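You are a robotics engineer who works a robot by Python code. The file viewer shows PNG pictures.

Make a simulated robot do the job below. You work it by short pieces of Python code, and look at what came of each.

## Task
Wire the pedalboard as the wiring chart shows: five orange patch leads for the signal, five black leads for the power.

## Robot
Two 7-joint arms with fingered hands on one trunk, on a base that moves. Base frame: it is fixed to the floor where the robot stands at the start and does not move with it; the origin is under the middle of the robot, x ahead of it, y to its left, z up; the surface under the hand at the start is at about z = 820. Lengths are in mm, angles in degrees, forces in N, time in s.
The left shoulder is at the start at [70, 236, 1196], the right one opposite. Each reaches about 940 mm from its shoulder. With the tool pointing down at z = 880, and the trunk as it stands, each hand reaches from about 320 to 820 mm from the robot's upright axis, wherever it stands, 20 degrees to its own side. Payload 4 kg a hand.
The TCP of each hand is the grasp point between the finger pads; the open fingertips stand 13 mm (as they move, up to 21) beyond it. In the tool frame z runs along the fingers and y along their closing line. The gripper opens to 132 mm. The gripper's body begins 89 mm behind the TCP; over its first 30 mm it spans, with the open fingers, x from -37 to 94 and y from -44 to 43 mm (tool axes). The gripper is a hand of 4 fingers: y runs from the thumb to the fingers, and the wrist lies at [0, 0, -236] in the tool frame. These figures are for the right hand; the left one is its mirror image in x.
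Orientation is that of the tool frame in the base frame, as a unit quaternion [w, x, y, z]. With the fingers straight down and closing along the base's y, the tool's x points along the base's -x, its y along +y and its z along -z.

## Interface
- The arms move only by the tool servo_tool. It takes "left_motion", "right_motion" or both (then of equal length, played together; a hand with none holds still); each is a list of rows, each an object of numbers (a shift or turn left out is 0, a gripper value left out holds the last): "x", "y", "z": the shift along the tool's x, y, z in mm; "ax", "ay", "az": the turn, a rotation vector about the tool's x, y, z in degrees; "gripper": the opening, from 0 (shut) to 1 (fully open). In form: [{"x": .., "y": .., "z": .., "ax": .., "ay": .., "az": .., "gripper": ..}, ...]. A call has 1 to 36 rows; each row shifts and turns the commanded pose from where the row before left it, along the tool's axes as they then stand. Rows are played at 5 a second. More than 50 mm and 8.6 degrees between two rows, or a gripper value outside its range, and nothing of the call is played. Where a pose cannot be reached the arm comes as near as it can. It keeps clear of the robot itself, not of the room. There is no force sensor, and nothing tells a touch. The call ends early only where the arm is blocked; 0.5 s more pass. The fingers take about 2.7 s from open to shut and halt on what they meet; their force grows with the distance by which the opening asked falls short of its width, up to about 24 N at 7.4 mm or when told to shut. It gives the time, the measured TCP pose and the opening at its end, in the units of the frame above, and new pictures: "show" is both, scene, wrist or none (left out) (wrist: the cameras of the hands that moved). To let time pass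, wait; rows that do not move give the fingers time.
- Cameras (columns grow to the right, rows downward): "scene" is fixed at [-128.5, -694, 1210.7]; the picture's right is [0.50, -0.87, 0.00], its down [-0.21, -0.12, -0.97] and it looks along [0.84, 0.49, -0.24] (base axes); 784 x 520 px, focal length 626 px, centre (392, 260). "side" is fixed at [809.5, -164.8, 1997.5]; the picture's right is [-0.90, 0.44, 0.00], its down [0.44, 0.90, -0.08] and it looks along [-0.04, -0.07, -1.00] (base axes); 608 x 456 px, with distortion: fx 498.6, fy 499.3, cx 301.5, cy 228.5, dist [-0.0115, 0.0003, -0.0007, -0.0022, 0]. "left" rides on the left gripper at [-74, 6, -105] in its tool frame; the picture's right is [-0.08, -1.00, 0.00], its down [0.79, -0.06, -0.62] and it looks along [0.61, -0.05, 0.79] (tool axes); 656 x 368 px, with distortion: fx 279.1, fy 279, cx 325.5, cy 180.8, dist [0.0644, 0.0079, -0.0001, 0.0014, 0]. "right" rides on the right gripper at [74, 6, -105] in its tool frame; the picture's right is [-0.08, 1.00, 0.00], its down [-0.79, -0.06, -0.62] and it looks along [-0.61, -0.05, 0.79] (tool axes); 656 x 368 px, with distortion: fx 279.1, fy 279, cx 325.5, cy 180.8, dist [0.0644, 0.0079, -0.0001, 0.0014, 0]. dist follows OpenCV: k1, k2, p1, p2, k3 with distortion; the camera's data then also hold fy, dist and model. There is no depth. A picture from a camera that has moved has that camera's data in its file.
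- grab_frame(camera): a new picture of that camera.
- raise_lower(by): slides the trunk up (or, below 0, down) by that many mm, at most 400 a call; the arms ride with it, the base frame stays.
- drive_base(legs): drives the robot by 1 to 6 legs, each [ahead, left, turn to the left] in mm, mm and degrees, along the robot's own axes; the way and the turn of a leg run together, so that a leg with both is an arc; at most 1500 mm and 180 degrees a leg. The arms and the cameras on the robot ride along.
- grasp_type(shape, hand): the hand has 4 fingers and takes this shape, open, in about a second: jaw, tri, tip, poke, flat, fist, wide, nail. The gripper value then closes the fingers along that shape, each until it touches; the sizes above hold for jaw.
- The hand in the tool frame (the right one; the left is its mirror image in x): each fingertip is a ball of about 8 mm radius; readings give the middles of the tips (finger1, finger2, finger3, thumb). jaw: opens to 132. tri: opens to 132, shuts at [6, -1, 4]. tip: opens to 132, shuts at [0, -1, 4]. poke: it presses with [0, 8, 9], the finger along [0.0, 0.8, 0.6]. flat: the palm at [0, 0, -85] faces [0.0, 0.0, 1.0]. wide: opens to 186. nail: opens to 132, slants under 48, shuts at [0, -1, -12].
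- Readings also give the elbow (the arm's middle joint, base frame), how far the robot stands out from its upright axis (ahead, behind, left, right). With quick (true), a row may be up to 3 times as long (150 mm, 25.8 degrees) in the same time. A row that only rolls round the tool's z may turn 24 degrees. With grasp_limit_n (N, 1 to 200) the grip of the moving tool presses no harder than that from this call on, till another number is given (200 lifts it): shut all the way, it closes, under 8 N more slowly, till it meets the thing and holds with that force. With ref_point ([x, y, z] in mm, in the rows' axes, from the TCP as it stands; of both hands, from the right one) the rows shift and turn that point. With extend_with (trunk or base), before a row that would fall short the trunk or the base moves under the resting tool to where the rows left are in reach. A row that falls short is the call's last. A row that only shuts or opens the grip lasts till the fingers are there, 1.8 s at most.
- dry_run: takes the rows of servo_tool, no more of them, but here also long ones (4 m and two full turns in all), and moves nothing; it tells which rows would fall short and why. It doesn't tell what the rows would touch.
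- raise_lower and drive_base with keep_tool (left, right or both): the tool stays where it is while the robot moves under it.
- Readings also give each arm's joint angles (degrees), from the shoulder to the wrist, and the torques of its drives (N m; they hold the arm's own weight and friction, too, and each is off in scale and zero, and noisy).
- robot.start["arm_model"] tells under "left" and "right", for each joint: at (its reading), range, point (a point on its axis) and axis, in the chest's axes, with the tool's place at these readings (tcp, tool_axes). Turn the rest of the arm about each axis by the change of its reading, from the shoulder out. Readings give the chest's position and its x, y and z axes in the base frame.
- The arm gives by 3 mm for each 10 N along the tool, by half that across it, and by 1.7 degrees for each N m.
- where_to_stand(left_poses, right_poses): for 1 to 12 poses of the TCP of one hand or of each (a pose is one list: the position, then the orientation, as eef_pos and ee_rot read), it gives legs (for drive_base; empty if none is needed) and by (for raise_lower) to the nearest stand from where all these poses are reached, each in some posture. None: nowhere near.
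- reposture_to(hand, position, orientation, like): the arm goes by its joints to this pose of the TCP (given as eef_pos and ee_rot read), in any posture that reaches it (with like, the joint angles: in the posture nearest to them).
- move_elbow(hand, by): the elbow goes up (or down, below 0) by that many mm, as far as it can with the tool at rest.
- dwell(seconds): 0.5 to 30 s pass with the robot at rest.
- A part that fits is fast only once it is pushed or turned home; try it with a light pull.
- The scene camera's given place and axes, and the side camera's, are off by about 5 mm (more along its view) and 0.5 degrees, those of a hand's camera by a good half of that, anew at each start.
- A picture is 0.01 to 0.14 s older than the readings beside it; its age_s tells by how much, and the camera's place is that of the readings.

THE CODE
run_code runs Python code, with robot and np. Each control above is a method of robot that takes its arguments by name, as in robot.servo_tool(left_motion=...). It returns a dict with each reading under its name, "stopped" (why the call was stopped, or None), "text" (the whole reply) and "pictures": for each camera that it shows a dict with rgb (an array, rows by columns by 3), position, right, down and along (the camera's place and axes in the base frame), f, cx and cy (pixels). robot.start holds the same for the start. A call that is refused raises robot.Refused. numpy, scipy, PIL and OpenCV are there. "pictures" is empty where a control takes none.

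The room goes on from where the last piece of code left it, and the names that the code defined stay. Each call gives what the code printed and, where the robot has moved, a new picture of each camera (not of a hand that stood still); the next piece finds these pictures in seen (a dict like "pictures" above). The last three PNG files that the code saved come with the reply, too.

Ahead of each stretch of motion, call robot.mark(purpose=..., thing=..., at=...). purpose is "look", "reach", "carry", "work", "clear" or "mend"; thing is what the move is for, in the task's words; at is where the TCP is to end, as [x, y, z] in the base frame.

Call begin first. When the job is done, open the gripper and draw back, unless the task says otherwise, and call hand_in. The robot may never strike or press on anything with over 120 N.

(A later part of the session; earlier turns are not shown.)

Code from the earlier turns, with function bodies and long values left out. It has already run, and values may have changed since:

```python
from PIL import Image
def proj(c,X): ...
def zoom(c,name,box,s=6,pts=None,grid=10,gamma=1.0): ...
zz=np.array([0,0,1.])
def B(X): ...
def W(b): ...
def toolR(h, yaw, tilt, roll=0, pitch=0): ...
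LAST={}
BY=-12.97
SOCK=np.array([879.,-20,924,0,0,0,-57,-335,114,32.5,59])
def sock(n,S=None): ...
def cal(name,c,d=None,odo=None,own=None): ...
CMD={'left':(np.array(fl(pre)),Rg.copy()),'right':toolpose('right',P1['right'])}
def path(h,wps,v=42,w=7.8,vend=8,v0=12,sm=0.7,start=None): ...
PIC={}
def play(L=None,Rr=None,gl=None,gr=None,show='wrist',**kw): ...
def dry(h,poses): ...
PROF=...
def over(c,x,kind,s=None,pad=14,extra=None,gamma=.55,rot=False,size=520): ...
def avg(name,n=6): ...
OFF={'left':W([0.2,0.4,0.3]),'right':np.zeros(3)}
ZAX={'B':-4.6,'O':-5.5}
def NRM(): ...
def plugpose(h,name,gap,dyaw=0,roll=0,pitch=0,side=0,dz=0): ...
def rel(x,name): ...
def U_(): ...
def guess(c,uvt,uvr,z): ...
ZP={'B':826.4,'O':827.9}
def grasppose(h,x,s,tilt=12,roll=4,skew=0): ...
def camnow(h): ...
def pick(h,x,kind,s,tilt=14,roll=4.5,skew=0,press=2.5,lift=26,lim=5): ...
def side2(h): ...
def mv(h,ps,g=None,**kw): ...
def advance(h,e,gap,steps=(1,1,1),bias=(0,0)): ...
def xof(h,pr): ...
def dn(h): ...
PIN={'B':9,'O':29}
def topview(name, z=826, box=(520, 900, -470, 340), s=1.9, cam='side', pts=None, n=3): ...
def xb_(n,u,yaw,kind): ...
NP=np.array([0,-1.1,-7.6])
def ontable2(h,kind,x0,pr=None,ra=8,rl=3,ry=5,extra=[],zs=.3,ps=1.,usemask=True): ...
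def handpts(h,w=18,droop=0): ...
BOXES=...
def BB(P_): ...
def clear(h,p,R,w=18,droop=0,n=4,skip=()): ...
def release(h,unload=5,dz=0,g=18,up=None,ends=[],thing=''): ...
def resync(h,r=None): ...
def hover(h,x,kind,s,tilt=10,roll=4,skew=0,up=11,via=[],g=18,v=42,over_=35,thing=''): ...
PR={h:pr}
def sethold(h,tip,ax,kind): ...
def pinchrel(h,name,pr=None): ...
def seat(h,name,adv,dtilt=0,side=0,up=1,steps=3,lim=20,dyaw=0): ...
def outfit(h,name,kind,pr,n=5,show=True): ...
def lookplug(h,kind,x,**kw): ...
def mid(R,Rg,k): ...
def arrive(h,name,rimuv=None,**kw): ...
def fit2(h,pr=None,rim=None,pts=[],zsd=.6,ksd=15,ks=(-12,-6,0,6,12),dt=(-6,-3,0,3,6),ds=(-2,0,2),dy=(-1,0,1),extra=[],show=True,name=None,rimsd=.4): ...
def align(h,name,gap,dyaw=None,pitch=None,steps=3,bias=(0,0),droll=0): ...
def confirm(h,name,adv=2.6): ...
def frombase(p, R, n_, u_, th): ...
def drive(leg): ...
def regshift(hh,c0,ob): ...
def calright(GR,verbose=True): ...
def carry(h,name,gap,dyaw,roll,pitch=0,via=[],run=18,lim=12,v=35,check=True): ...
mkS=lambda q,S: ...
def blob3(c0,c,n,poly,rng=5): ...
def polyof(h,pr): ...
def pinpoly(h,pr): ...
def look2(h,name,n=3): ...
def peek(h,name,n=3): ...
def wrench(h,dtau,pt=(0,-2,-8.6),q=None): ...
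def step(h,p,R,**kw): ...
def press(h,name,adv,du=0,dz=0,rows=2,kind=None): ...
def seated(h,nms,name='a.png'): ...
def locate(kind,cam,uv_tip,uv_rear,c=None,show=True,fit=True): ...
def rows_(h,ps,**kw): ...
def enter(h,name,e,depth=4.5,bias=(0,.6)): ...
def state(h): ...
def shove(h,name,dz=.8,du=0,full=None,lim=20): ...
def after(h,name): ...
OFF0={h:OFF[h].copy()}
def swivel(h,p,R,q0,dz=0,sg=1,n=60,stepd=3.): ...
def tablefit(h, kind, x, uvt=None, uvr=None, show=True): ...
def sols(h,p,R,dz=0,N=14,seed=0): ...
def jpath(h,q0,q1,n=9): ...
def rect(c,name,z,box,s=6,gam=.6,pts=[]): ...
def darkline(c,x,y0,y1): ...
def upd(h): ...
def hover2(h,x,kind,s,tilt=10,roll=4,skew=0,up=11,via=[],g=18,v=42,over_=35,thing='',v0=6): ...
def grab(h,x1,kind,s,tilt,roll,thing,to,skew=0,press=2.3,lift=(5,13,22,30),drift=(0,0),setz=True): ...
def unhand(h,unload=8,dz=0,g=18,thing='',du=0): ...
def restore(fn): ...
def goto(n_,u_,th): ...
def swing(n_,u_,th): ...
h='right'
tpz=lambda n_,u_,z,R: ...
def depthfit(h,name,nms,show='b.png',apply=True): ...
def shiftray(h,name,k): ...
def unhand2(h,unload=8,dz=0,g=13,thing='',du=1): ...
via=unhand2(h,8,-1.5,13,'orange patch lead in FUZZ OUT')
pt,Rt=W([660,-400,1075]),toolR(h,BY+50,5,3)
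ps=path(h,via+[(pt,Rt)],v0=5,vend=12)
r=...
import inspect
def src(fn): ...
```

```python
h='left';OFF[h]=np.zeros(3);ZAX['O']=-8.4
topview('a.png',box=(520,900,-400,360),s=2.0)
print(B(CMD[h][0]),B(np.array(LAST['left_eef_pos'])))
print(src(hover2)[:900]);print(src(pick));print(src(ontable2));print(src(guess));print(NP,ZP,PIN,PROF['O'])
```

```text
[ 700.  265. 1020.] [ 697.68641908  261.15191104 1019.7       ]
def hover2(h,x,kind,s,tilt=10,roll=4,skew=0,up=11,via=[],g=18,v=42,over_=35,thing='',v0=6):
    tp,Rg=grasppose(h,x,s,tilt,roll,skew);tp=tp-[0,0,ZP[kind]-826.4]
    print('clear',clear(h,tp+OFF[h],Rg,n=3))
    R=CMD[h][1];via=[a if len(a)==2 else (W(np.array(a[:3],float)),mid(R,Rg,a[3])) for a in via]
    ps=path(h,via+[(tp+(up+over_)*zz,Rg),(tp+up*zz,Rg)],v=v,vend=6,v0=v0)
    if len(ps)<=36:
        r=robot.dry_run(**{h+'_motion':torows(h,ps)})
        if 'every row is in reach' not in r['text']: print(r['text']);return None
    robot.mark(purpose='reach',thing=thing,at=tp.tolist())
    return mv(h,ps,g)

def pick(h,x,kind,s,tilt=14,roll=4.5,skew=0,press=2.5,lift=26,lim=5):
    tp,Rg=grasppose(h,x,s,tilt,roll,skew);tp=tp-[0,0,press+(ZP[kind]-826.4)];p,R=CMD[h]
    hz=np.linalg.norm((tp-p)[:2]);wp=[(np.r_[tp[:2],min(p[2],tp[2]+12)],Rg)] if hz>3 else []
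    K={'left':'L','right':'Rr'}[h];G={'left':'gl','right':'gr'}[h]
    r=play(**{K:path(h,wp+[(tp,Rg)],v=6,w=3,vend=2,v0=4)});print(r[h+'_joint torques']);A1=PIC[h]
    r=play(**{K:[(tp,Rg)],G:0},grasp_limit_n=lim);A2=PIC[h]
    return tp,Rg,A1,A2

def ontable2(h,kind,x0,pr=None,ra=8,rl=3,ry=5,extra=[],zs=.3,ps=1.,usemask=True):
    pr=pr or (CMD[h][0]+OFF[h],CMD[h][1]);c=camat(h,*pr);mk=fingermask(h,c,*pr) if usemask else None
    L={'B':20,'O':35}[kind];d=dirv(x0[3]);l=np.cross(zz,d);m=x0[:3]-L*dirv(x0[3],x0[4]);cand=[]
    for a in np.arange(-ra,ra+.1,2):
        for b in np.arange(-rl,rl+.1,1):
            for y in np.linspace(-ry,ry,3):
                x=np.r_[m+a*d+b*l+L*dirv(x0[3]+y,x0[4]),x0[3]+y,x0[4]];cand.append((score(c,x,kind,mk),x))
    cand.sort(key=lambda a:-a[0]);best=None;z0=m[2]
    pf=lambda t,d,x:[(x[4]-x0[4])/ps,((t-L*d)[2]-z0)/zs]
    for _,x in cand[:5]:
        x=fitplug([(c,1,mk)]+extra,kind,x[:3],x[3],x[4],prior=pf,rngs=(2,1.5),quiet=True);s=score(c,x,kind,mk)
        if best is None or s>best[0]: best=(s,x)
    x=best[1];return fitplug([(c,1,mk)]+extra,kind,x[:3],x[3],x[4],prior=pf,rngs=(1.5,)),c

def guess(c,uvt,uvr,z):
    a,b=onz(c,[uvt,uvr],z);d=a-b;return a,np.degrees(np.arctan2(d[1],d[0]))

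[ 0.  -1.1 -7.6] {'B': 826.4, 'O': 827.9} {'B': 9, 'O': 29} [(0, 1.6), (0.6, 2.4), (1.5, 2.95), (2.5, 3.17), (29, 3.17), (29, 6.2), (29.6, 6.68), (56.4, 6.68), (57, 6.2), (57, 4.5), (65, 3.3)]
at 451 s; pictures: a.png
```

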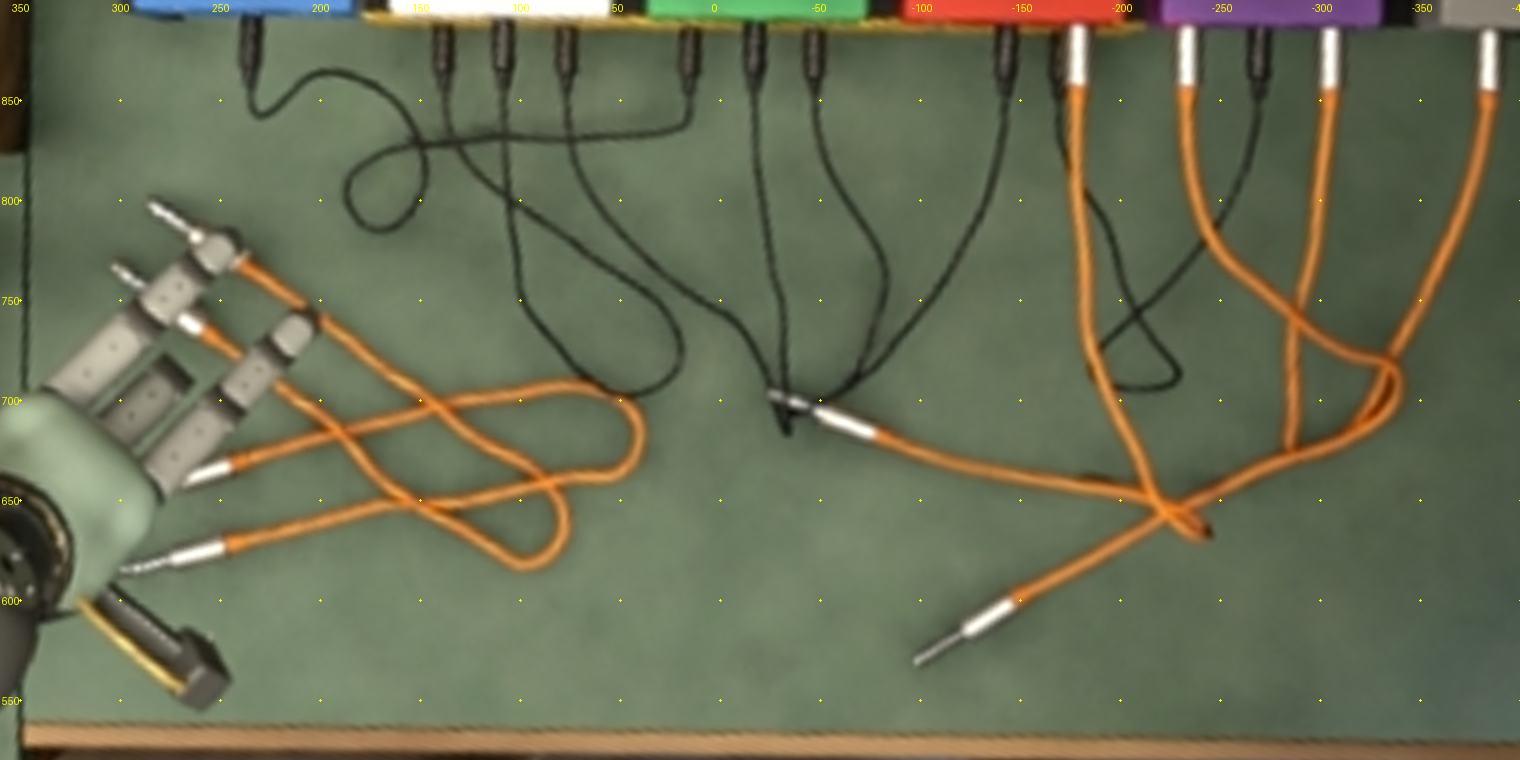

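```python
resync(h);avg(h,4)
x2=tablefit(h,'O',xb_(768,304,55,'O'),uvt=(315.5,116),uvr=(309,57))
x1_=tablefit(h,'O',xb_(800,286,56,'O'),uvt=(286.5,120),uvr=(273,63),show=False)
sethold(h,[65.5,-1,-4],[-2.4,-8.6],'O')
tp,Rg=grasppose(h,x2,61,4,4.5);print(B(tp),sols(h,tp,Rg),clear(h,tp,Rg,n=3))
for roll in(16,20,24,28):
    tp,Rg=plugpose(h,'FUZZ_IN',-29,-1,roll,1);print(roll,B(tp).round(),clear(h,tp,Rg,0,1),sols(h,tp,Rg))
```

```text
fit tip [770.8 300.7 827.8] yaw 50.5 pitch -0.1 [] sd [0.4 0.4 0.7 0.5 1. ] [(104, 0.49)]
[770.8 300.7 827.8] 50.5 shift [ 1.3 -2.3 -0.1]
fit tip [802.3 283.5 827.8] yaw 53.4 pitch -0.1 [] sd [0.4 0.4 0.6 0.6 0.9] [(109, 0.58)]
[802.3 283.5 827.8] 53.4 shift [ 1.9 -1.9 -0.1]
[733.60316776 252.95132596 820.44960099] [([51, 56, -84, 92, -57, -25, 85], 27), ([35, 54, -60, 91, -65, -32, 78], 19), ([1, 0, 10, 96, 31, -90, -73], 23), ([3, -1, 26, 94, -43, -91, -15], 22)] [(('table', 'idleR'), 9.8), (('table', 'idleF'), 13.0), (('DELAY_9V', 'idleF'), 60.2)]
16 [ 848. -101.  913.] [(('pedals', 'idleF'), 5.0), (('FUZZ_9V', 'finger'), 6.2), (('knobs', 'idleF'), 13.4), (('FUZZ_OUT', 'idleF'), 15.8)] [([72, 14, -93, 62, -60, -6, 52], 24), ([59, 11, -63, 57, -72, -27, 36], 12), ([26, -17, -4, 72, 3, -91, -76], 6)]
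20 [ 848. -101.  913.] [(('pedals', 'idleF'), 5.1), (('FUZZ_9V', 'finger'), 8.2), (('CHORUS_9V', 'thumb'), 13.3), (('knobs', 'idleF'), 13.5)] [([71, 16, -91, 64, -57, -5, 50], 27), ([59, 14, -65, 60, -68, -21, 36], 16), ([25, -20, 2, 73, -1, -90, -77], 3)]
24 [ 847. -102.  914.] [(('pedals', 'idleF'), 6.9), (('CHORUS_9V', 'thumb'), 9.9), (('FUZZ_9V', 'finger'), 10.0), (('knobs', 'idleF'), 13.5)] [([69, 19, -89, 66, -55, -4, 48], 29), ([58, 17, -66, 62, -66, -18, 35], 18), ([25, -22, 9, 74, -6, -90, -77], 1)]
28 [ 847. -102.  914.] [(('CHORUS_9V', 'thumb'), 6.9), (('pedals', 'idleF'), 10.4), (('FUZZ_9V', 'finger'), 11.8), (('knobs', 'idleF'), 13.6)] [([67, 21, -87, 67, -52, -2, 46], 32), ([56, 19, -65, 63, -63, -15, 34], 21)]
at 451 s; pictures: b.png
```

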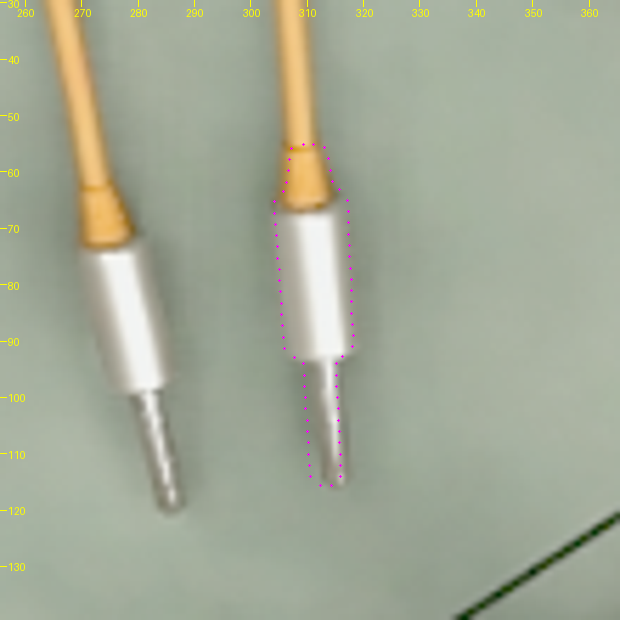

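```python
x=xb_(769,302.5,54,'O')
r=hover2(h,x,'O',61,4,4.5,up=14,via=[],g=21,over_=25,thing='orange patch lead for TUNER OUT - FUZZ IN')
x1=tablefit(h,'O',x)
```

```text
clear [(('table', 'idleR'), 8.3), (('table', 'idleF'), 11.5), (('DELAY_9V', 'idleF'), 59.3)]
left rows 8 B [735.8 253.  833.5] err [0.95 0.44 0.61] [-0.2   0.02 -0.08] w 20.9 tips [0.0, 19.6, -10.6] [0.5, -20.1, -12.2] q [  71.   56. -110.   96.  -51.  -18.   97.] t 453.1
fit tip [768.4 303.6 827.6] yaw 54.0 pitch -0.5 [] sd [0.3 0.3 0.3 0.2 0.5] [(169, 0.31)]
[768.4 303.6 827.6] 54.0 shift [-0.6  1.1 -0.3]
at 453 s; pictures: scene, left, side, b.png
```

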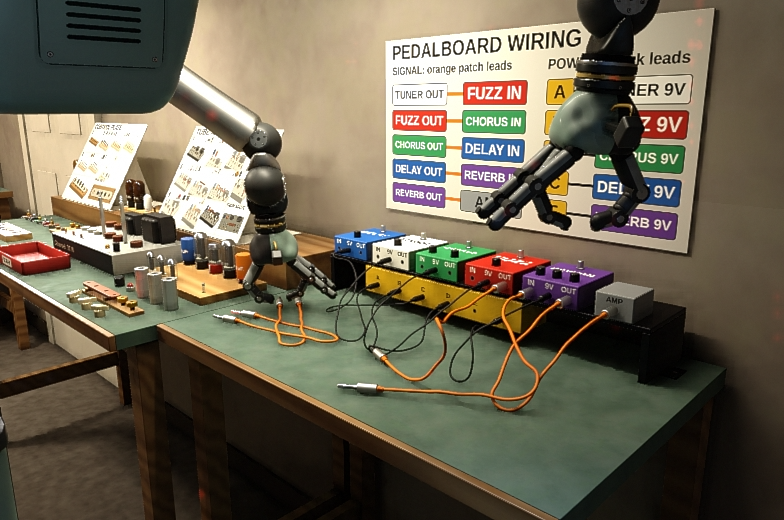

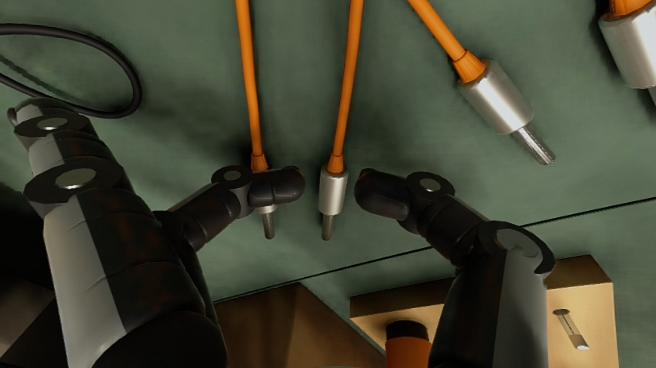

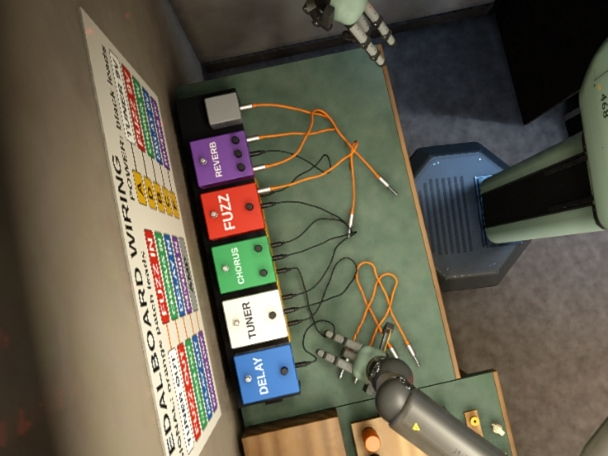

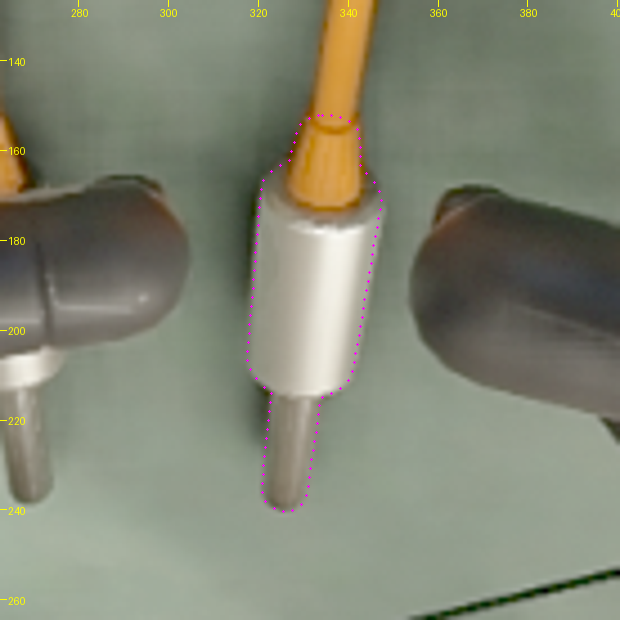

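```python
r=grab(h,x1,'O',61,4,4.5,'orange patch lead for TUNER OUT - FUZZ IN','orange patch lead to FUZZ IN',press=2.0,drift=(-.15,-.25))
```

```text
OFF [0.  0.  0.7]
left rows 4 B [735.9 255.1 818.6] err [1.64 1.42 2.16] [-0.19  0.07 -0.14] w 21.7 tips [0.0, 19.6, -10.6] [0.1, -20.2, -13.0] q [  69.   55. -110.   94.  -49.  -18.   96.] t 454.2
[15.61, 3.2, 8.5, 2.68, 0.19, -0.5, -0.1]
left rows 1 B [736.1 255.4 820.4] err [1.8  1.76 3.95] [-0.3  -0.06 -0.21] w 4.0 tips [0.0, 6.8, -13.2] [0.0, -10.6, -13.9] q [  69.   55. -110.   94.  -49.  -18.   96.] t 455.9
left rows 4 B [730.6 248.4 848.4] err [0.86 2.3  1.97] [-0.24 -0.01 -0.09] w 1.1 tips [-0.3, 6.4, -10.7] [0.1, -10.6, -12.4] q [  71.   57. -108.   99.  -53.  -20.   99.] t 457.3
at 457 s; pictures: scene, left, side, a.png
```

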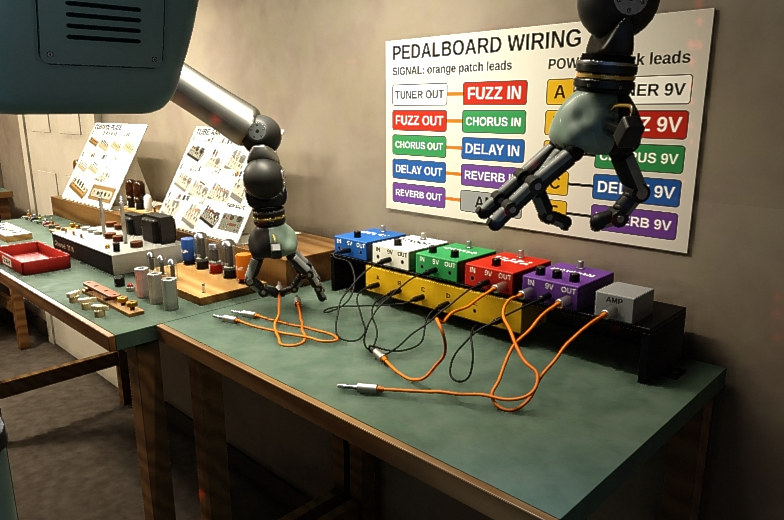

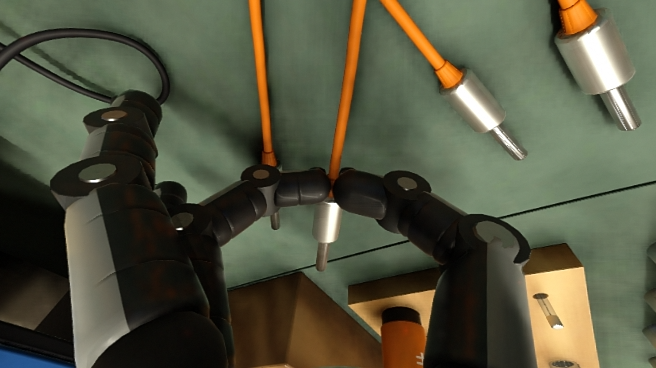

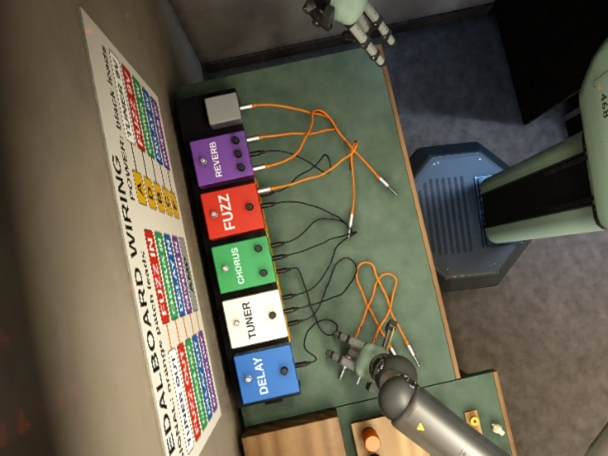

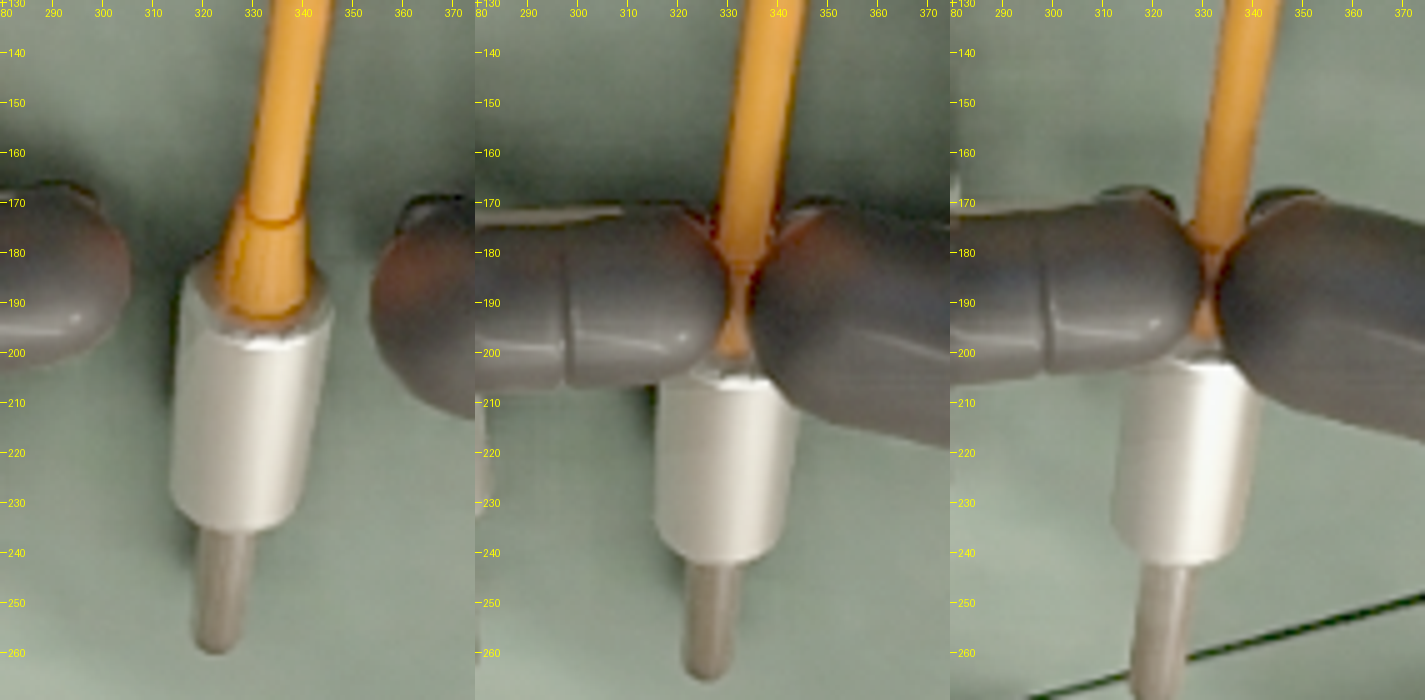

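```python
name='FUZZ_IN';sethold(h,[65.5,-1,-2],[-2.4,-8.4],'O');OFF[h]=np.array([0,0,.7])
tp,Rg=plugpose(h,name,14,-1,24,1)
robot.mark(purpose='carry',thing='orange patch lead to FUZZ IN',at=tp.tolist())
r=carry(h,name,14,-1,24,1,via=[(718,218,905,.12),(715,110,950,.5),(750,-40,945,.9)],v=32)
if r: pr,x=arrive(h,name)
```

```text
clearance at home [(('pedals', 'idleF'), 7.3), (('FUZZ_9V', 'finger'), 10.3), (('CHORUS_9V', 'thumb'), 10.3), (('knobs', 'idleF'), 13.6)]
left rows 16 B [ 807.6 -100.3  913.8] err [3.06 0.83 0.5 ] [ 0.    0.04 -0.06] w 0.3 tips [-0.3, 6.4, -10.7] [-0.2, -9.7, -13.3] q [  76.   24. -103.   82.  -45.   -5.   62.] t 461.5
 reg d [0.45 1.51 1.18] [ 0.01 -0.02  0.02] res [('CHORUS_OUT', 0.0)]
 rim [330.  204.9] [331.  203.2] 65
 gap,side,up [13.57  1.54  1.2 ] yaw -1.0 pitch 1.0
at 462 s; pictures: scene, left, side, a.png
```

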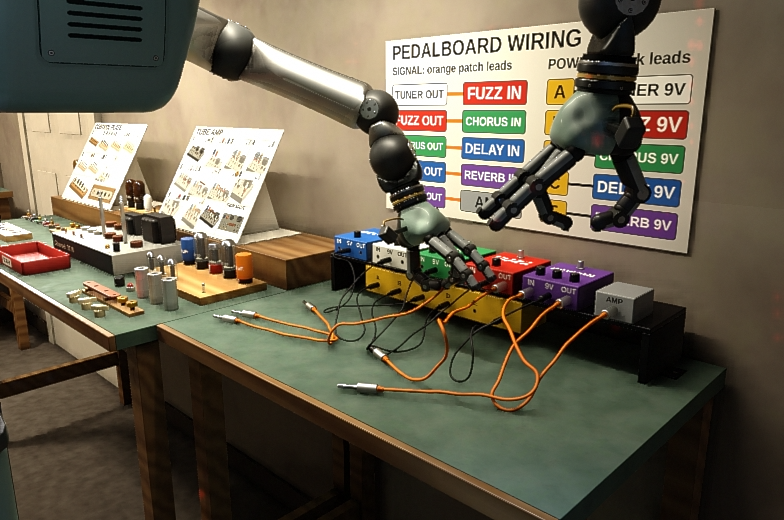

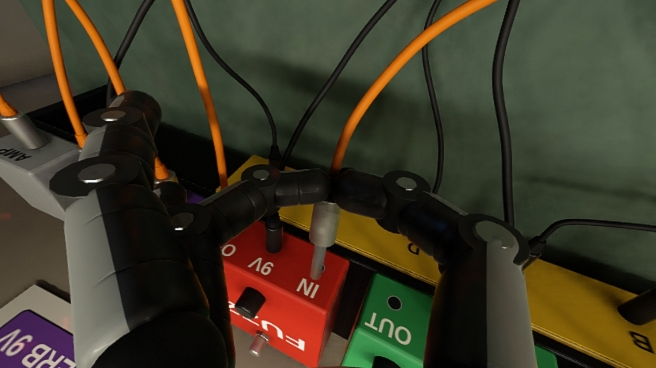

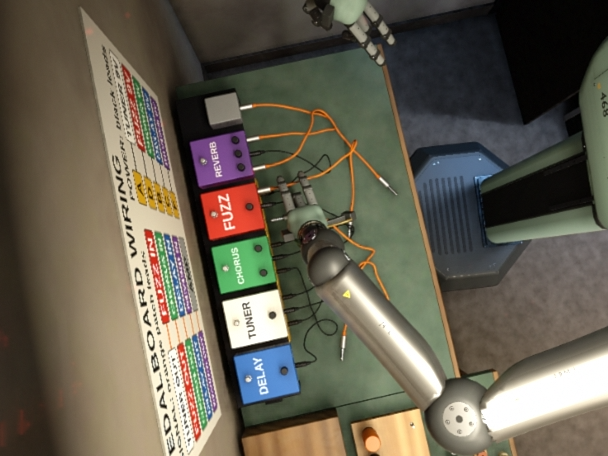

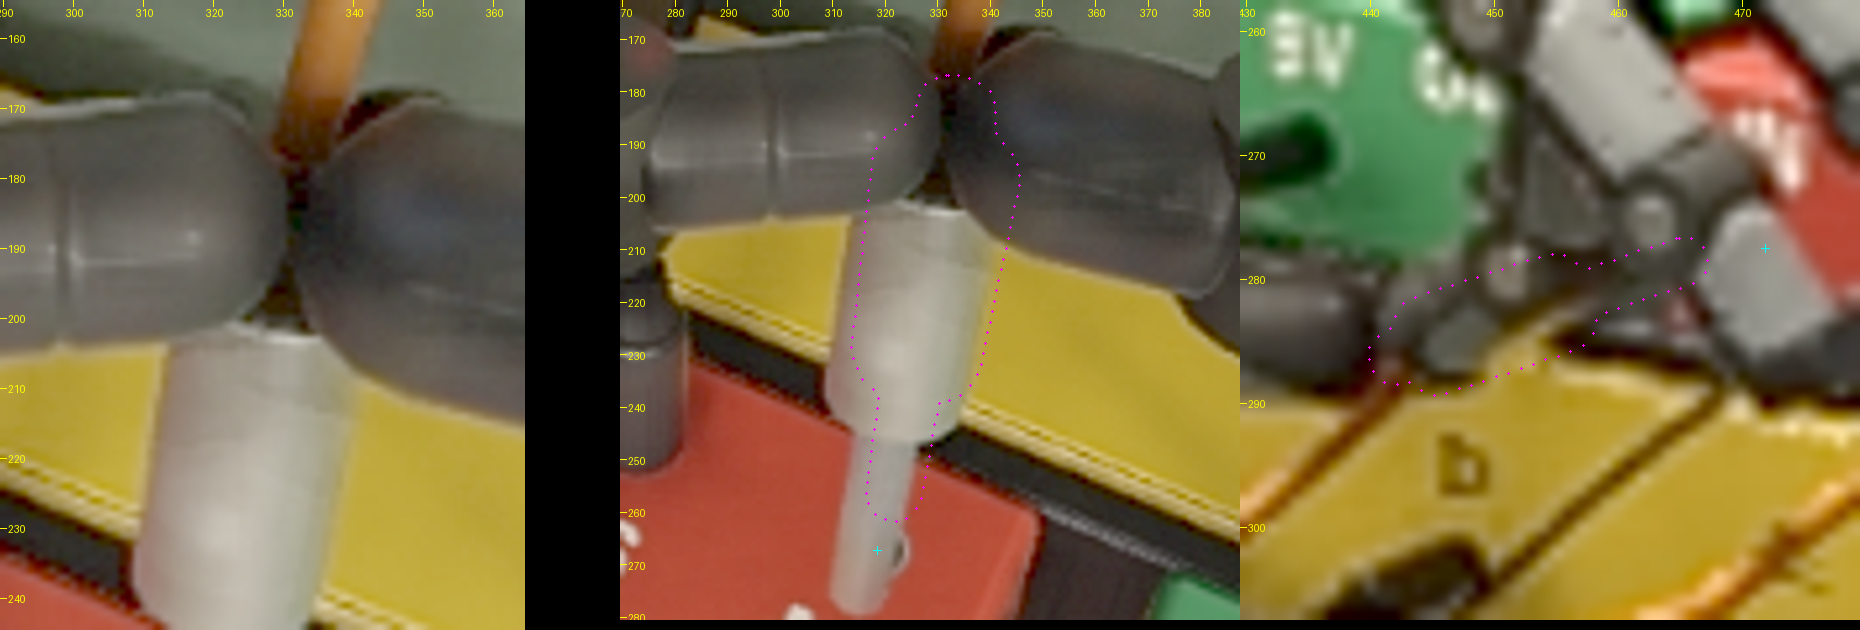

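```python
k=depthfit(h,name,['FUZZ_9V','AMP','B','C'],apply=False)
sethold(h,[64,1.5,-16],[-2.0,-8.4],'O')
x=fit2(h,rim=(331,202.6),ks=(-3,0,3),dt=(-6,-3,0,3,6),ds=(-2,0,2),dy=(-1,0,1),zsd=.4,name=name,ksd=5,rimsd=.7)
```

```text
best k each {'FUZZ_9V': np.float64(2.5), 'AMP': np.float64(2.0), 'B': np.float64(0.5), 'C': np.float64(1.5)} sum 1.0
fit tip [866.5 -93.7 936.9] yaw 1.1 pitch 13.1 [] sd [0.4 0.2 0.3 0.2 0.3] [(154, 0.16)]
 in hand: tip [ 63.5   2.6 -15.9] s 64.0 axis [-1.3 -8.5] tilt -6.6 skew 3.5 priors [-0.3  0.   0.7 -0.5]
 gap,side,up [17.08  3.75 15.06] yaw 1.9 pitch 13.1
at 462 s; pictures: b.png, a.png
```

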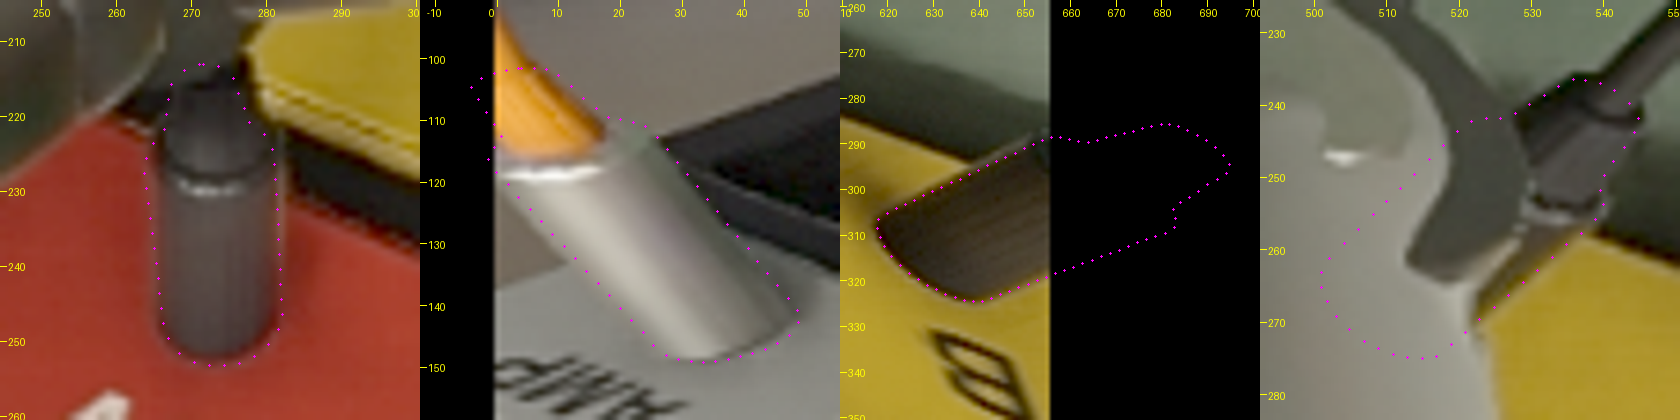

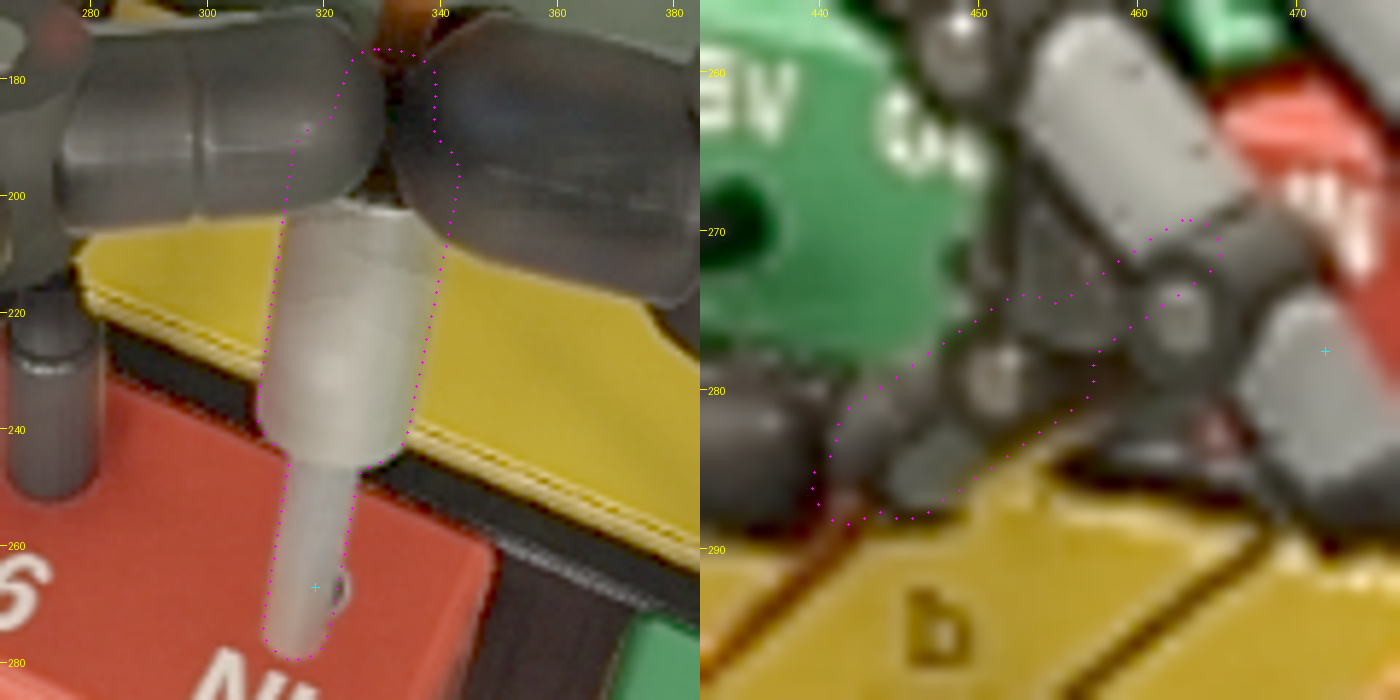

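```python
shiftray(h,name,1.5)
for dr in(0,2,4):
    for pt in (1,2.5):
        print(dr,pt,end='');ps,cl=align(h,name,3.5,0,pt,4,(0,.3),droll=dr)
```

```text
gap,side,up [15.76  3.51 14.38]
0 1 clearance at home [(('pedals', 'idleF'), -0.8), (('knobs', 'idleF'), 5.0), (('FUZZ_OUT', 'idleF'), 5.7), (('CHORUS_9V', 'thumb'), 8.8)]
0 2.5 clearance at home [(('pedals', 'idleF'), -0.2), (('FUZZ_OUT', 'idleF'), 4.9), (('knobs', 'idleF'), 5.9), (('FUZZ_9V', 'finger'), 7.8)]
2 1 clearance at home [(('pedals', 'idleF'), -0.0), (('knobs', 'idleF'), 5.6), (('CHORUS_9V', 'thumb'), 7.2), (('knobs', 'palm'), 7.5)]
2 2.5 clearance at home [(('pedals', 'idleF'), 0.3), (('CHORUS_9V', 'thumb'), 6.3), (('knobs', 'idleF'), 6.4), (('FUZZ_OUT', 'idleF'), 6.8)]
4 1 clearance at home [(('pedals', 'idleF'), 0.2), (('knobs', 'palm'), 5.4), (('CHORUS_9V', 'thumb'), 5.7), (('knobs', 'idleF'), 5.9)]
4 2.5 clearance at home [(('pedals', 'idleF'), 0.8), (('CHORUS_9V', 'thumb'), 4.9), (('knobs', 'palm'), 5.4), (('knobs', 'idleF'), 6.8)]
at 462 s; pictures: none, as the robot has not moved
```

```python
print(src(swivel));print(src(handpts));print(BOXES);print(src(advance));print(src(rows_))
for tl in(-7,-4,-2,0,2,4):
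    for roll in (24,27):
        R=toolR(h,BY+SOCK[3]+0,tl,roll,1);p=sock(name)-(64-29)*NRM()-R@np.array([0,-1.3,-8.5])
        print(tl,roll,clear(h,p,R,0,2))
```

```text
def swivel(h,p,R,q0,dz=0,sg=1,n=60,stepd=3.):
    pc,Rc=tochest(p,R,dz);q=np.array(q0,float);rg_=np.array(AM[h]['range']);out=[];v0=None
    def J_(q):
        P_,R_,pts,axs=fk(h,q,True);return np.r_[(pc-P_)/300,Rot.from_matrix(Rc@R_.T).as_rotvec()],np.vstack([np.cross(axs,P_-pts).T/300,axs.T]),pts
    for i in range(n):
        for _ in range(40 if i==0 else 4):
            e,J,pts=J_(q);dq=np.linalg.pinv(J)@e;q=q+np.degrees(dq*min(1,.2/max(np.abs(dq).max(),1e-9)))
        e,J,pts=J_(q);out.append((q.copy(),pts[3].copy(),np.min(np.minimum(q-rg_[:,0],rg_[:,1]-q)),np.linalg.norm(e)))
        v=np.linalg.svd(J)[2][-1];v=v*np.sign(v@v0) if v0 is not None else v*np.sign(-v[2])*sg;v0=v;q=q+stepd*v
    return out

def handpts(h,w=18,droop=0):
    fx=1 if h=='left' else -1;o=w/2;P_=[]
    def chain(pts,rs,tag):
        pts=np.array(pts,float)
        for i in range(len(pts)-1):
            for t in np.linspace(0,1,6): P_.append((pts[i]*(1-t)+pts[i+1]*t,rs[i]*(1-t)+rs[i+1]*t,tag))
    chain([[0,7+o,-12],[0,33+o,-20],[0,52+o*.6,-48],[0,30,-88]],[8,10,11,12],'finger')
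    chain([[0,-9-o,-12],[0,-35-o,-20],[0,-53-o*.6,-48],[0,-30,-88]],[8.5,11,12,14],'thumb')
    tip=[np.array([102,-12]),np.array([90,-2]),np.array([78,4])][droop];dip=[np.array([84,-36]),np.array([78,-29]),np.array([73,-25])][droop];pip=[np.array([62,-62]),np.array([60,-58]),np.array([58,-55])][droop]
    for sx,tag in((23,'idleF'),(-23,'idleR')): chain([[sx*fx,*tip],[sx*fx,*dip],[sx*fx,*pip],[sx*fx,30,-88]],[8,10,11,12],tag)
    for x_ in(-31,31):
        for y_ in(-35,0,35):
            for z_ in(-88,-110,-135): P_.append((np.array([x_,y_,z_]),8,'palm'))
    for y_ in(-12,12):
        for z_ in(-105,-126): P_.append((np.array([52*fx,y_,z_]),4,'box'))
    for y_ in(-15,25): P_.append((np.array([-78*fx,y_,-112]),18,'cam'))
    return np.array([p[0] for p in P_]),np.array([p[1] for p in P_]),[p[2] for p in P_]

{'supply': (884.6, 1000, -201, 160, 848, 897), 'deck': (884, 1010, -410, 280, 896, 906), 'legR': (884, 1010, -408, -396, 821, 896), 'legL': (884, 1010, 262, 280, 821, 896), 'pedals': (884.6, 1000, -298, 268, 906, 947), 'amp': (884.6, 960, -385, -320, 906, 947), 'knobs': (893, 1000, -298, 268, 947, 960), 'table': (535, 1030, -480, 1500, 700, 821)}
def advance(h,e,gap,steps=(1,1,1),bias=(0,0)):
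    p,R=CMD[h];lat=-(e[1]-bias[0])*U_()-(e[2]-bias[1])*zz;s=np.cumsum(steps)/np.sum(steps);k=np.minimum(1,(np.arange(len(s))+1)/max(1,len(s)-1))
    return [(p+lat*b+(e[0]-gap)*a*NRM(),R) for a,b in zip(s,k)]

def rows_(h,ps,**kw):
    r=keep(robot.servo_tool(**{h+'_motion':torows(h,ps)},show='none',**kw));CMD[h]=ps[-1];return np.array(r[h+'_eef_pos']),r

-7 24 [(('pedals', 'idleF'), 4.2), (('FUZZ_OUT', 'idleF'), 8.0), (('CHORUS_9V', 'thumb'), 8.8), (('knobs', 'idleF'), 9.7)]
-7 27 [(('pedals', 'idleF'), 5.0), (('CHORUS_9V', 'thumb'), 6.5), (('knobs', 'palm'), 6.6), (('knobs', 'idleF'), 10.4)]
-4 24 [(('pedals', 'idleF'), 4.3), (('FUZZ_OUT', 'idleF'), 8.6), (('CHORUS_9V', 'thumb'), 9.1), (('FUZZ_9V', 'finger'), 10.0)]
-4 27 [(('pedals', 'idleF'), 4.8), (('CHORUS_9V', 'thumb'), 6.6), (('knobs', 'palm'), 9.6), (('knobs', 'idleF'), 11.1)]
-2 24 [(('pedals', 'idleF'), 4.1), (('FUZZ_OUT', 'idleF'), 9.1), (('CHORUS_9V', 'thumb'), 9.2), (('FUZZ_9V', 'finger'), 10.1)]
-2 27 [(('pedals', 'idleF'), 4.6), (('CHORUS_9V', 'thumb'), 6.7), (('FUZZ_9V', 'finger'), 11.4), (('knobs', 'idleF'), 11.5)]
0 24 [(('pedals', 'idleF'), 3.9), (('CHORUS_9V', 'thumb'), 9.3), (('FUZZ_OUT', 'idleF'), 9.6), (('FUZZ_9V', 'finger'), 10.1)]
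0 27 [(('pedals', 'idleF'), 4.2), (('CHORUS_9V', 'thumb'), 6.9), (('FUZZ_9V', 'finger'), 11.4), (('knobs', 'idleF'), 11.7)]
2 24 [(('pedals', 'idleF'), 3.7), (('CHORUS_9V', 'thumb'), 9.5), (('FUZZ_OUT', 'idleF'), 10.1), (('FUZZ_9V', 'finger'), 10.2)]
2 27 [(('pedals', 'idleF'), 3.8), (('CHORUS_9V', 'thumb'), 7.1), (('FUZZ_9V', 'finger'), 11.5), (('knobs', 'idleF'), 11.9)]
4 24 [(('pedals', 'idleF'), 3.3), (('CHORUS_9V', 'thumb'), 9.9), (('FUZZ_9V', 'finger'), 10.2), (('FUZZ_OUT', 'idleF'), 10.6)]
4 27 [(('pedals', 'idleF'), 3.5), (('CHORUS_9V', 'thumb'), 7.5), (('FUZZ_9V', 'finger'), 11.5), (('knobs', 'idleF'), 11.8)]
at 462 s; pictures: none, as the robot has not moved
```

```python
ps,cl=align(h,name,3.5,-1,1.5,5,(0,.3),droll=0)
robot.mark(purpose='carry',thing='orange patch lead to FUZZ IN',at=ps[-1][0].tolist())
r=mv(h,ps);pr,x,e=peek(h,name)
```

```text
clearance at home [(('pedals', 'idleF'), 0.6), (('FUZZ_OUT', 'idleF'), 5.1), (('knobs', 'idleF'), 6.3), (('CHORUS_9V', 'thumb'), 7.6)]
left rows 5 B [816.5 -99.3 912.4] err [3.05 2.14 0.37] [0.13 0.21 0.04] w 0.3 tips [-0.3, 6.4, -10.7] [-0.2, -9.7, -13.3] q [  77.   17. -103.   65.  -53.   14.   57.] t 463.1
 reg d [-0.27  1.36 -0.18] [-0.    0.    0.03] res [('CHORUS_OUT', 0.0)]
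 target (array([-0. ,  0.2]), 0.0831215206068361, 28, 0.92)
 reg d [-0.37  1.38 -0.21] [0.04 0.   0.01] res [('CHORUS_OUT', 0.1), ('FUZZ_IN', 0.0), ('FUZZ_IN', 0.0), ('FUZZ_IN', 0.0)]
 gap,side,up [3.88 1.36 0.07] yaw -1.1 pitch 1.5 pinch [67.8  2.5 -1.6] [24.3, -1.38, 9.92, 1.99, 0.59, -0.12, -0.1]
at 463 s; pictures: scene, left, side, a.png
```

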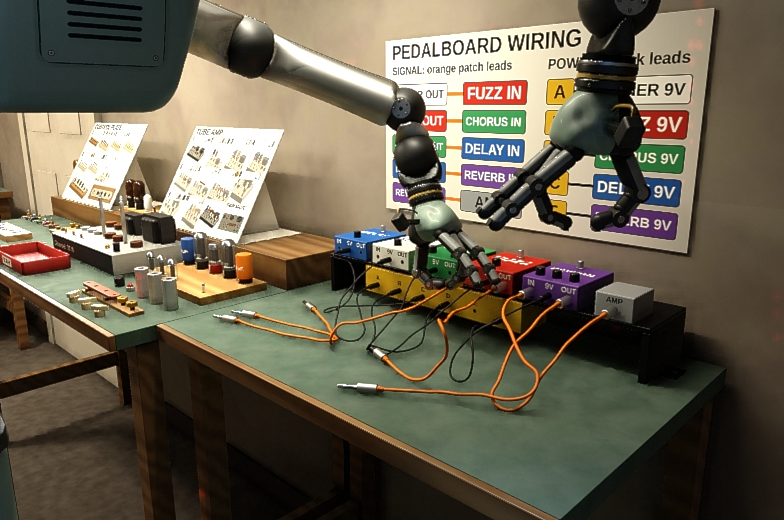

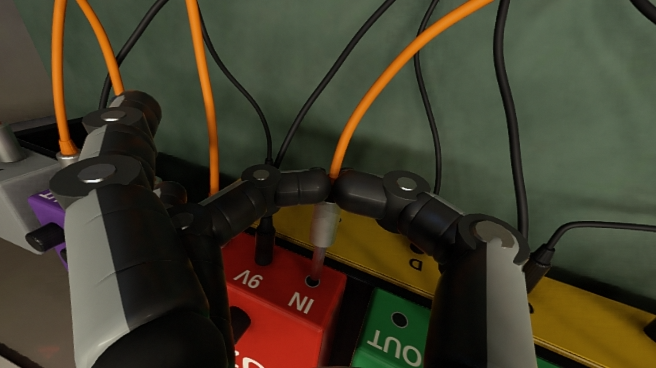

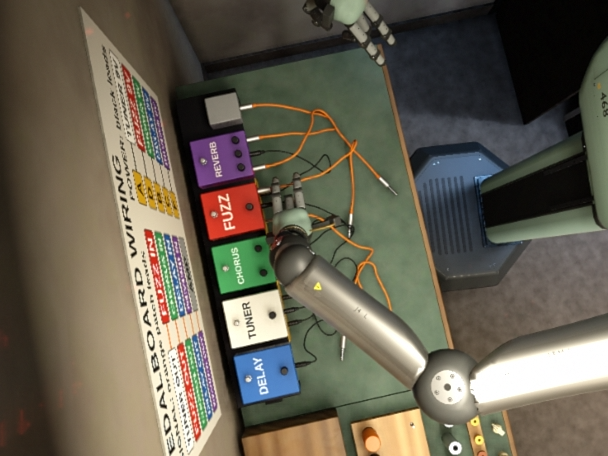

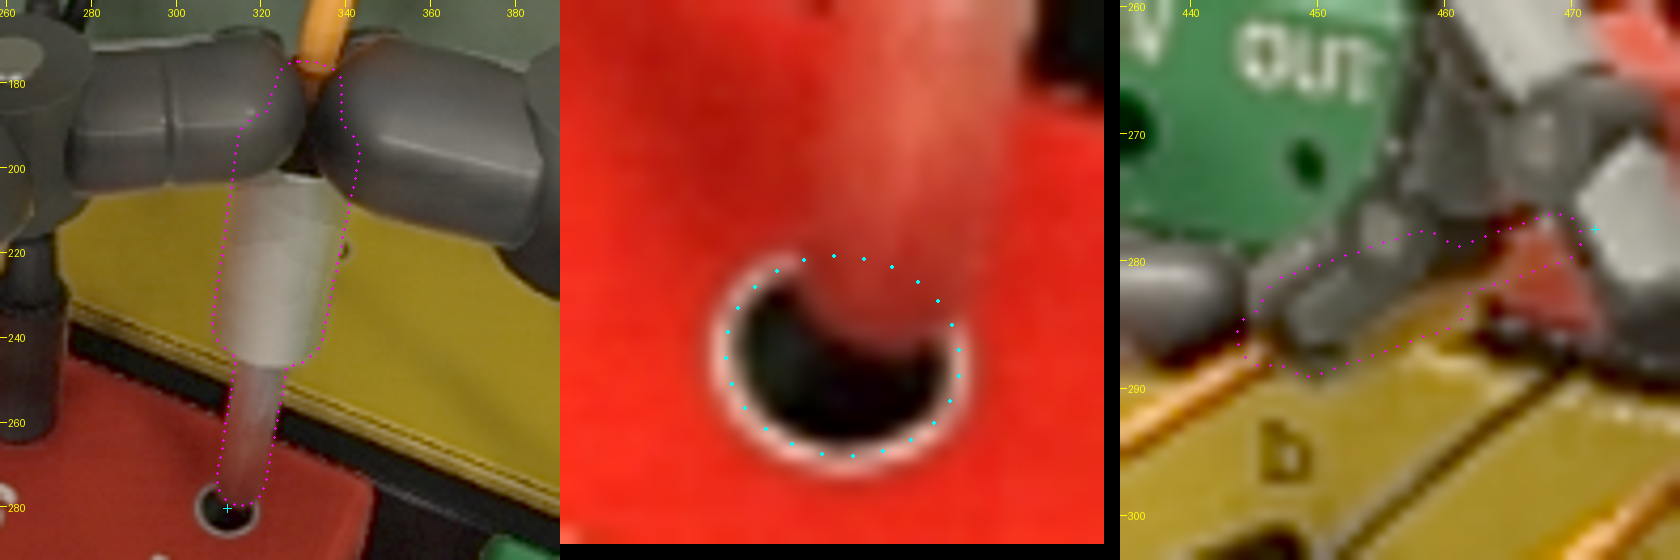

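```python
OFF0[h]=OFF[h].copy();d,lag,F=enter(h,name,e,depth=6,bias=(0,.4));upd(h)
avg(h,3);c=camnow(h);x=xof(h,PR[h]);print(rel(x,name).round(2),pinchrel(h,name).round(1))
over(c,x,'O',size=700,extra=proj(c,sock(name))).save('a.png')
```

```text
depth 8.1 lag -2.1 lat [-0.4  2. ] F [0.2 0.5 1. ] 464.0
[-8.13  1.1   2.07] [55.8  2.3  0.4]
at 464 s; pictures: scene, left, side, a.png
```

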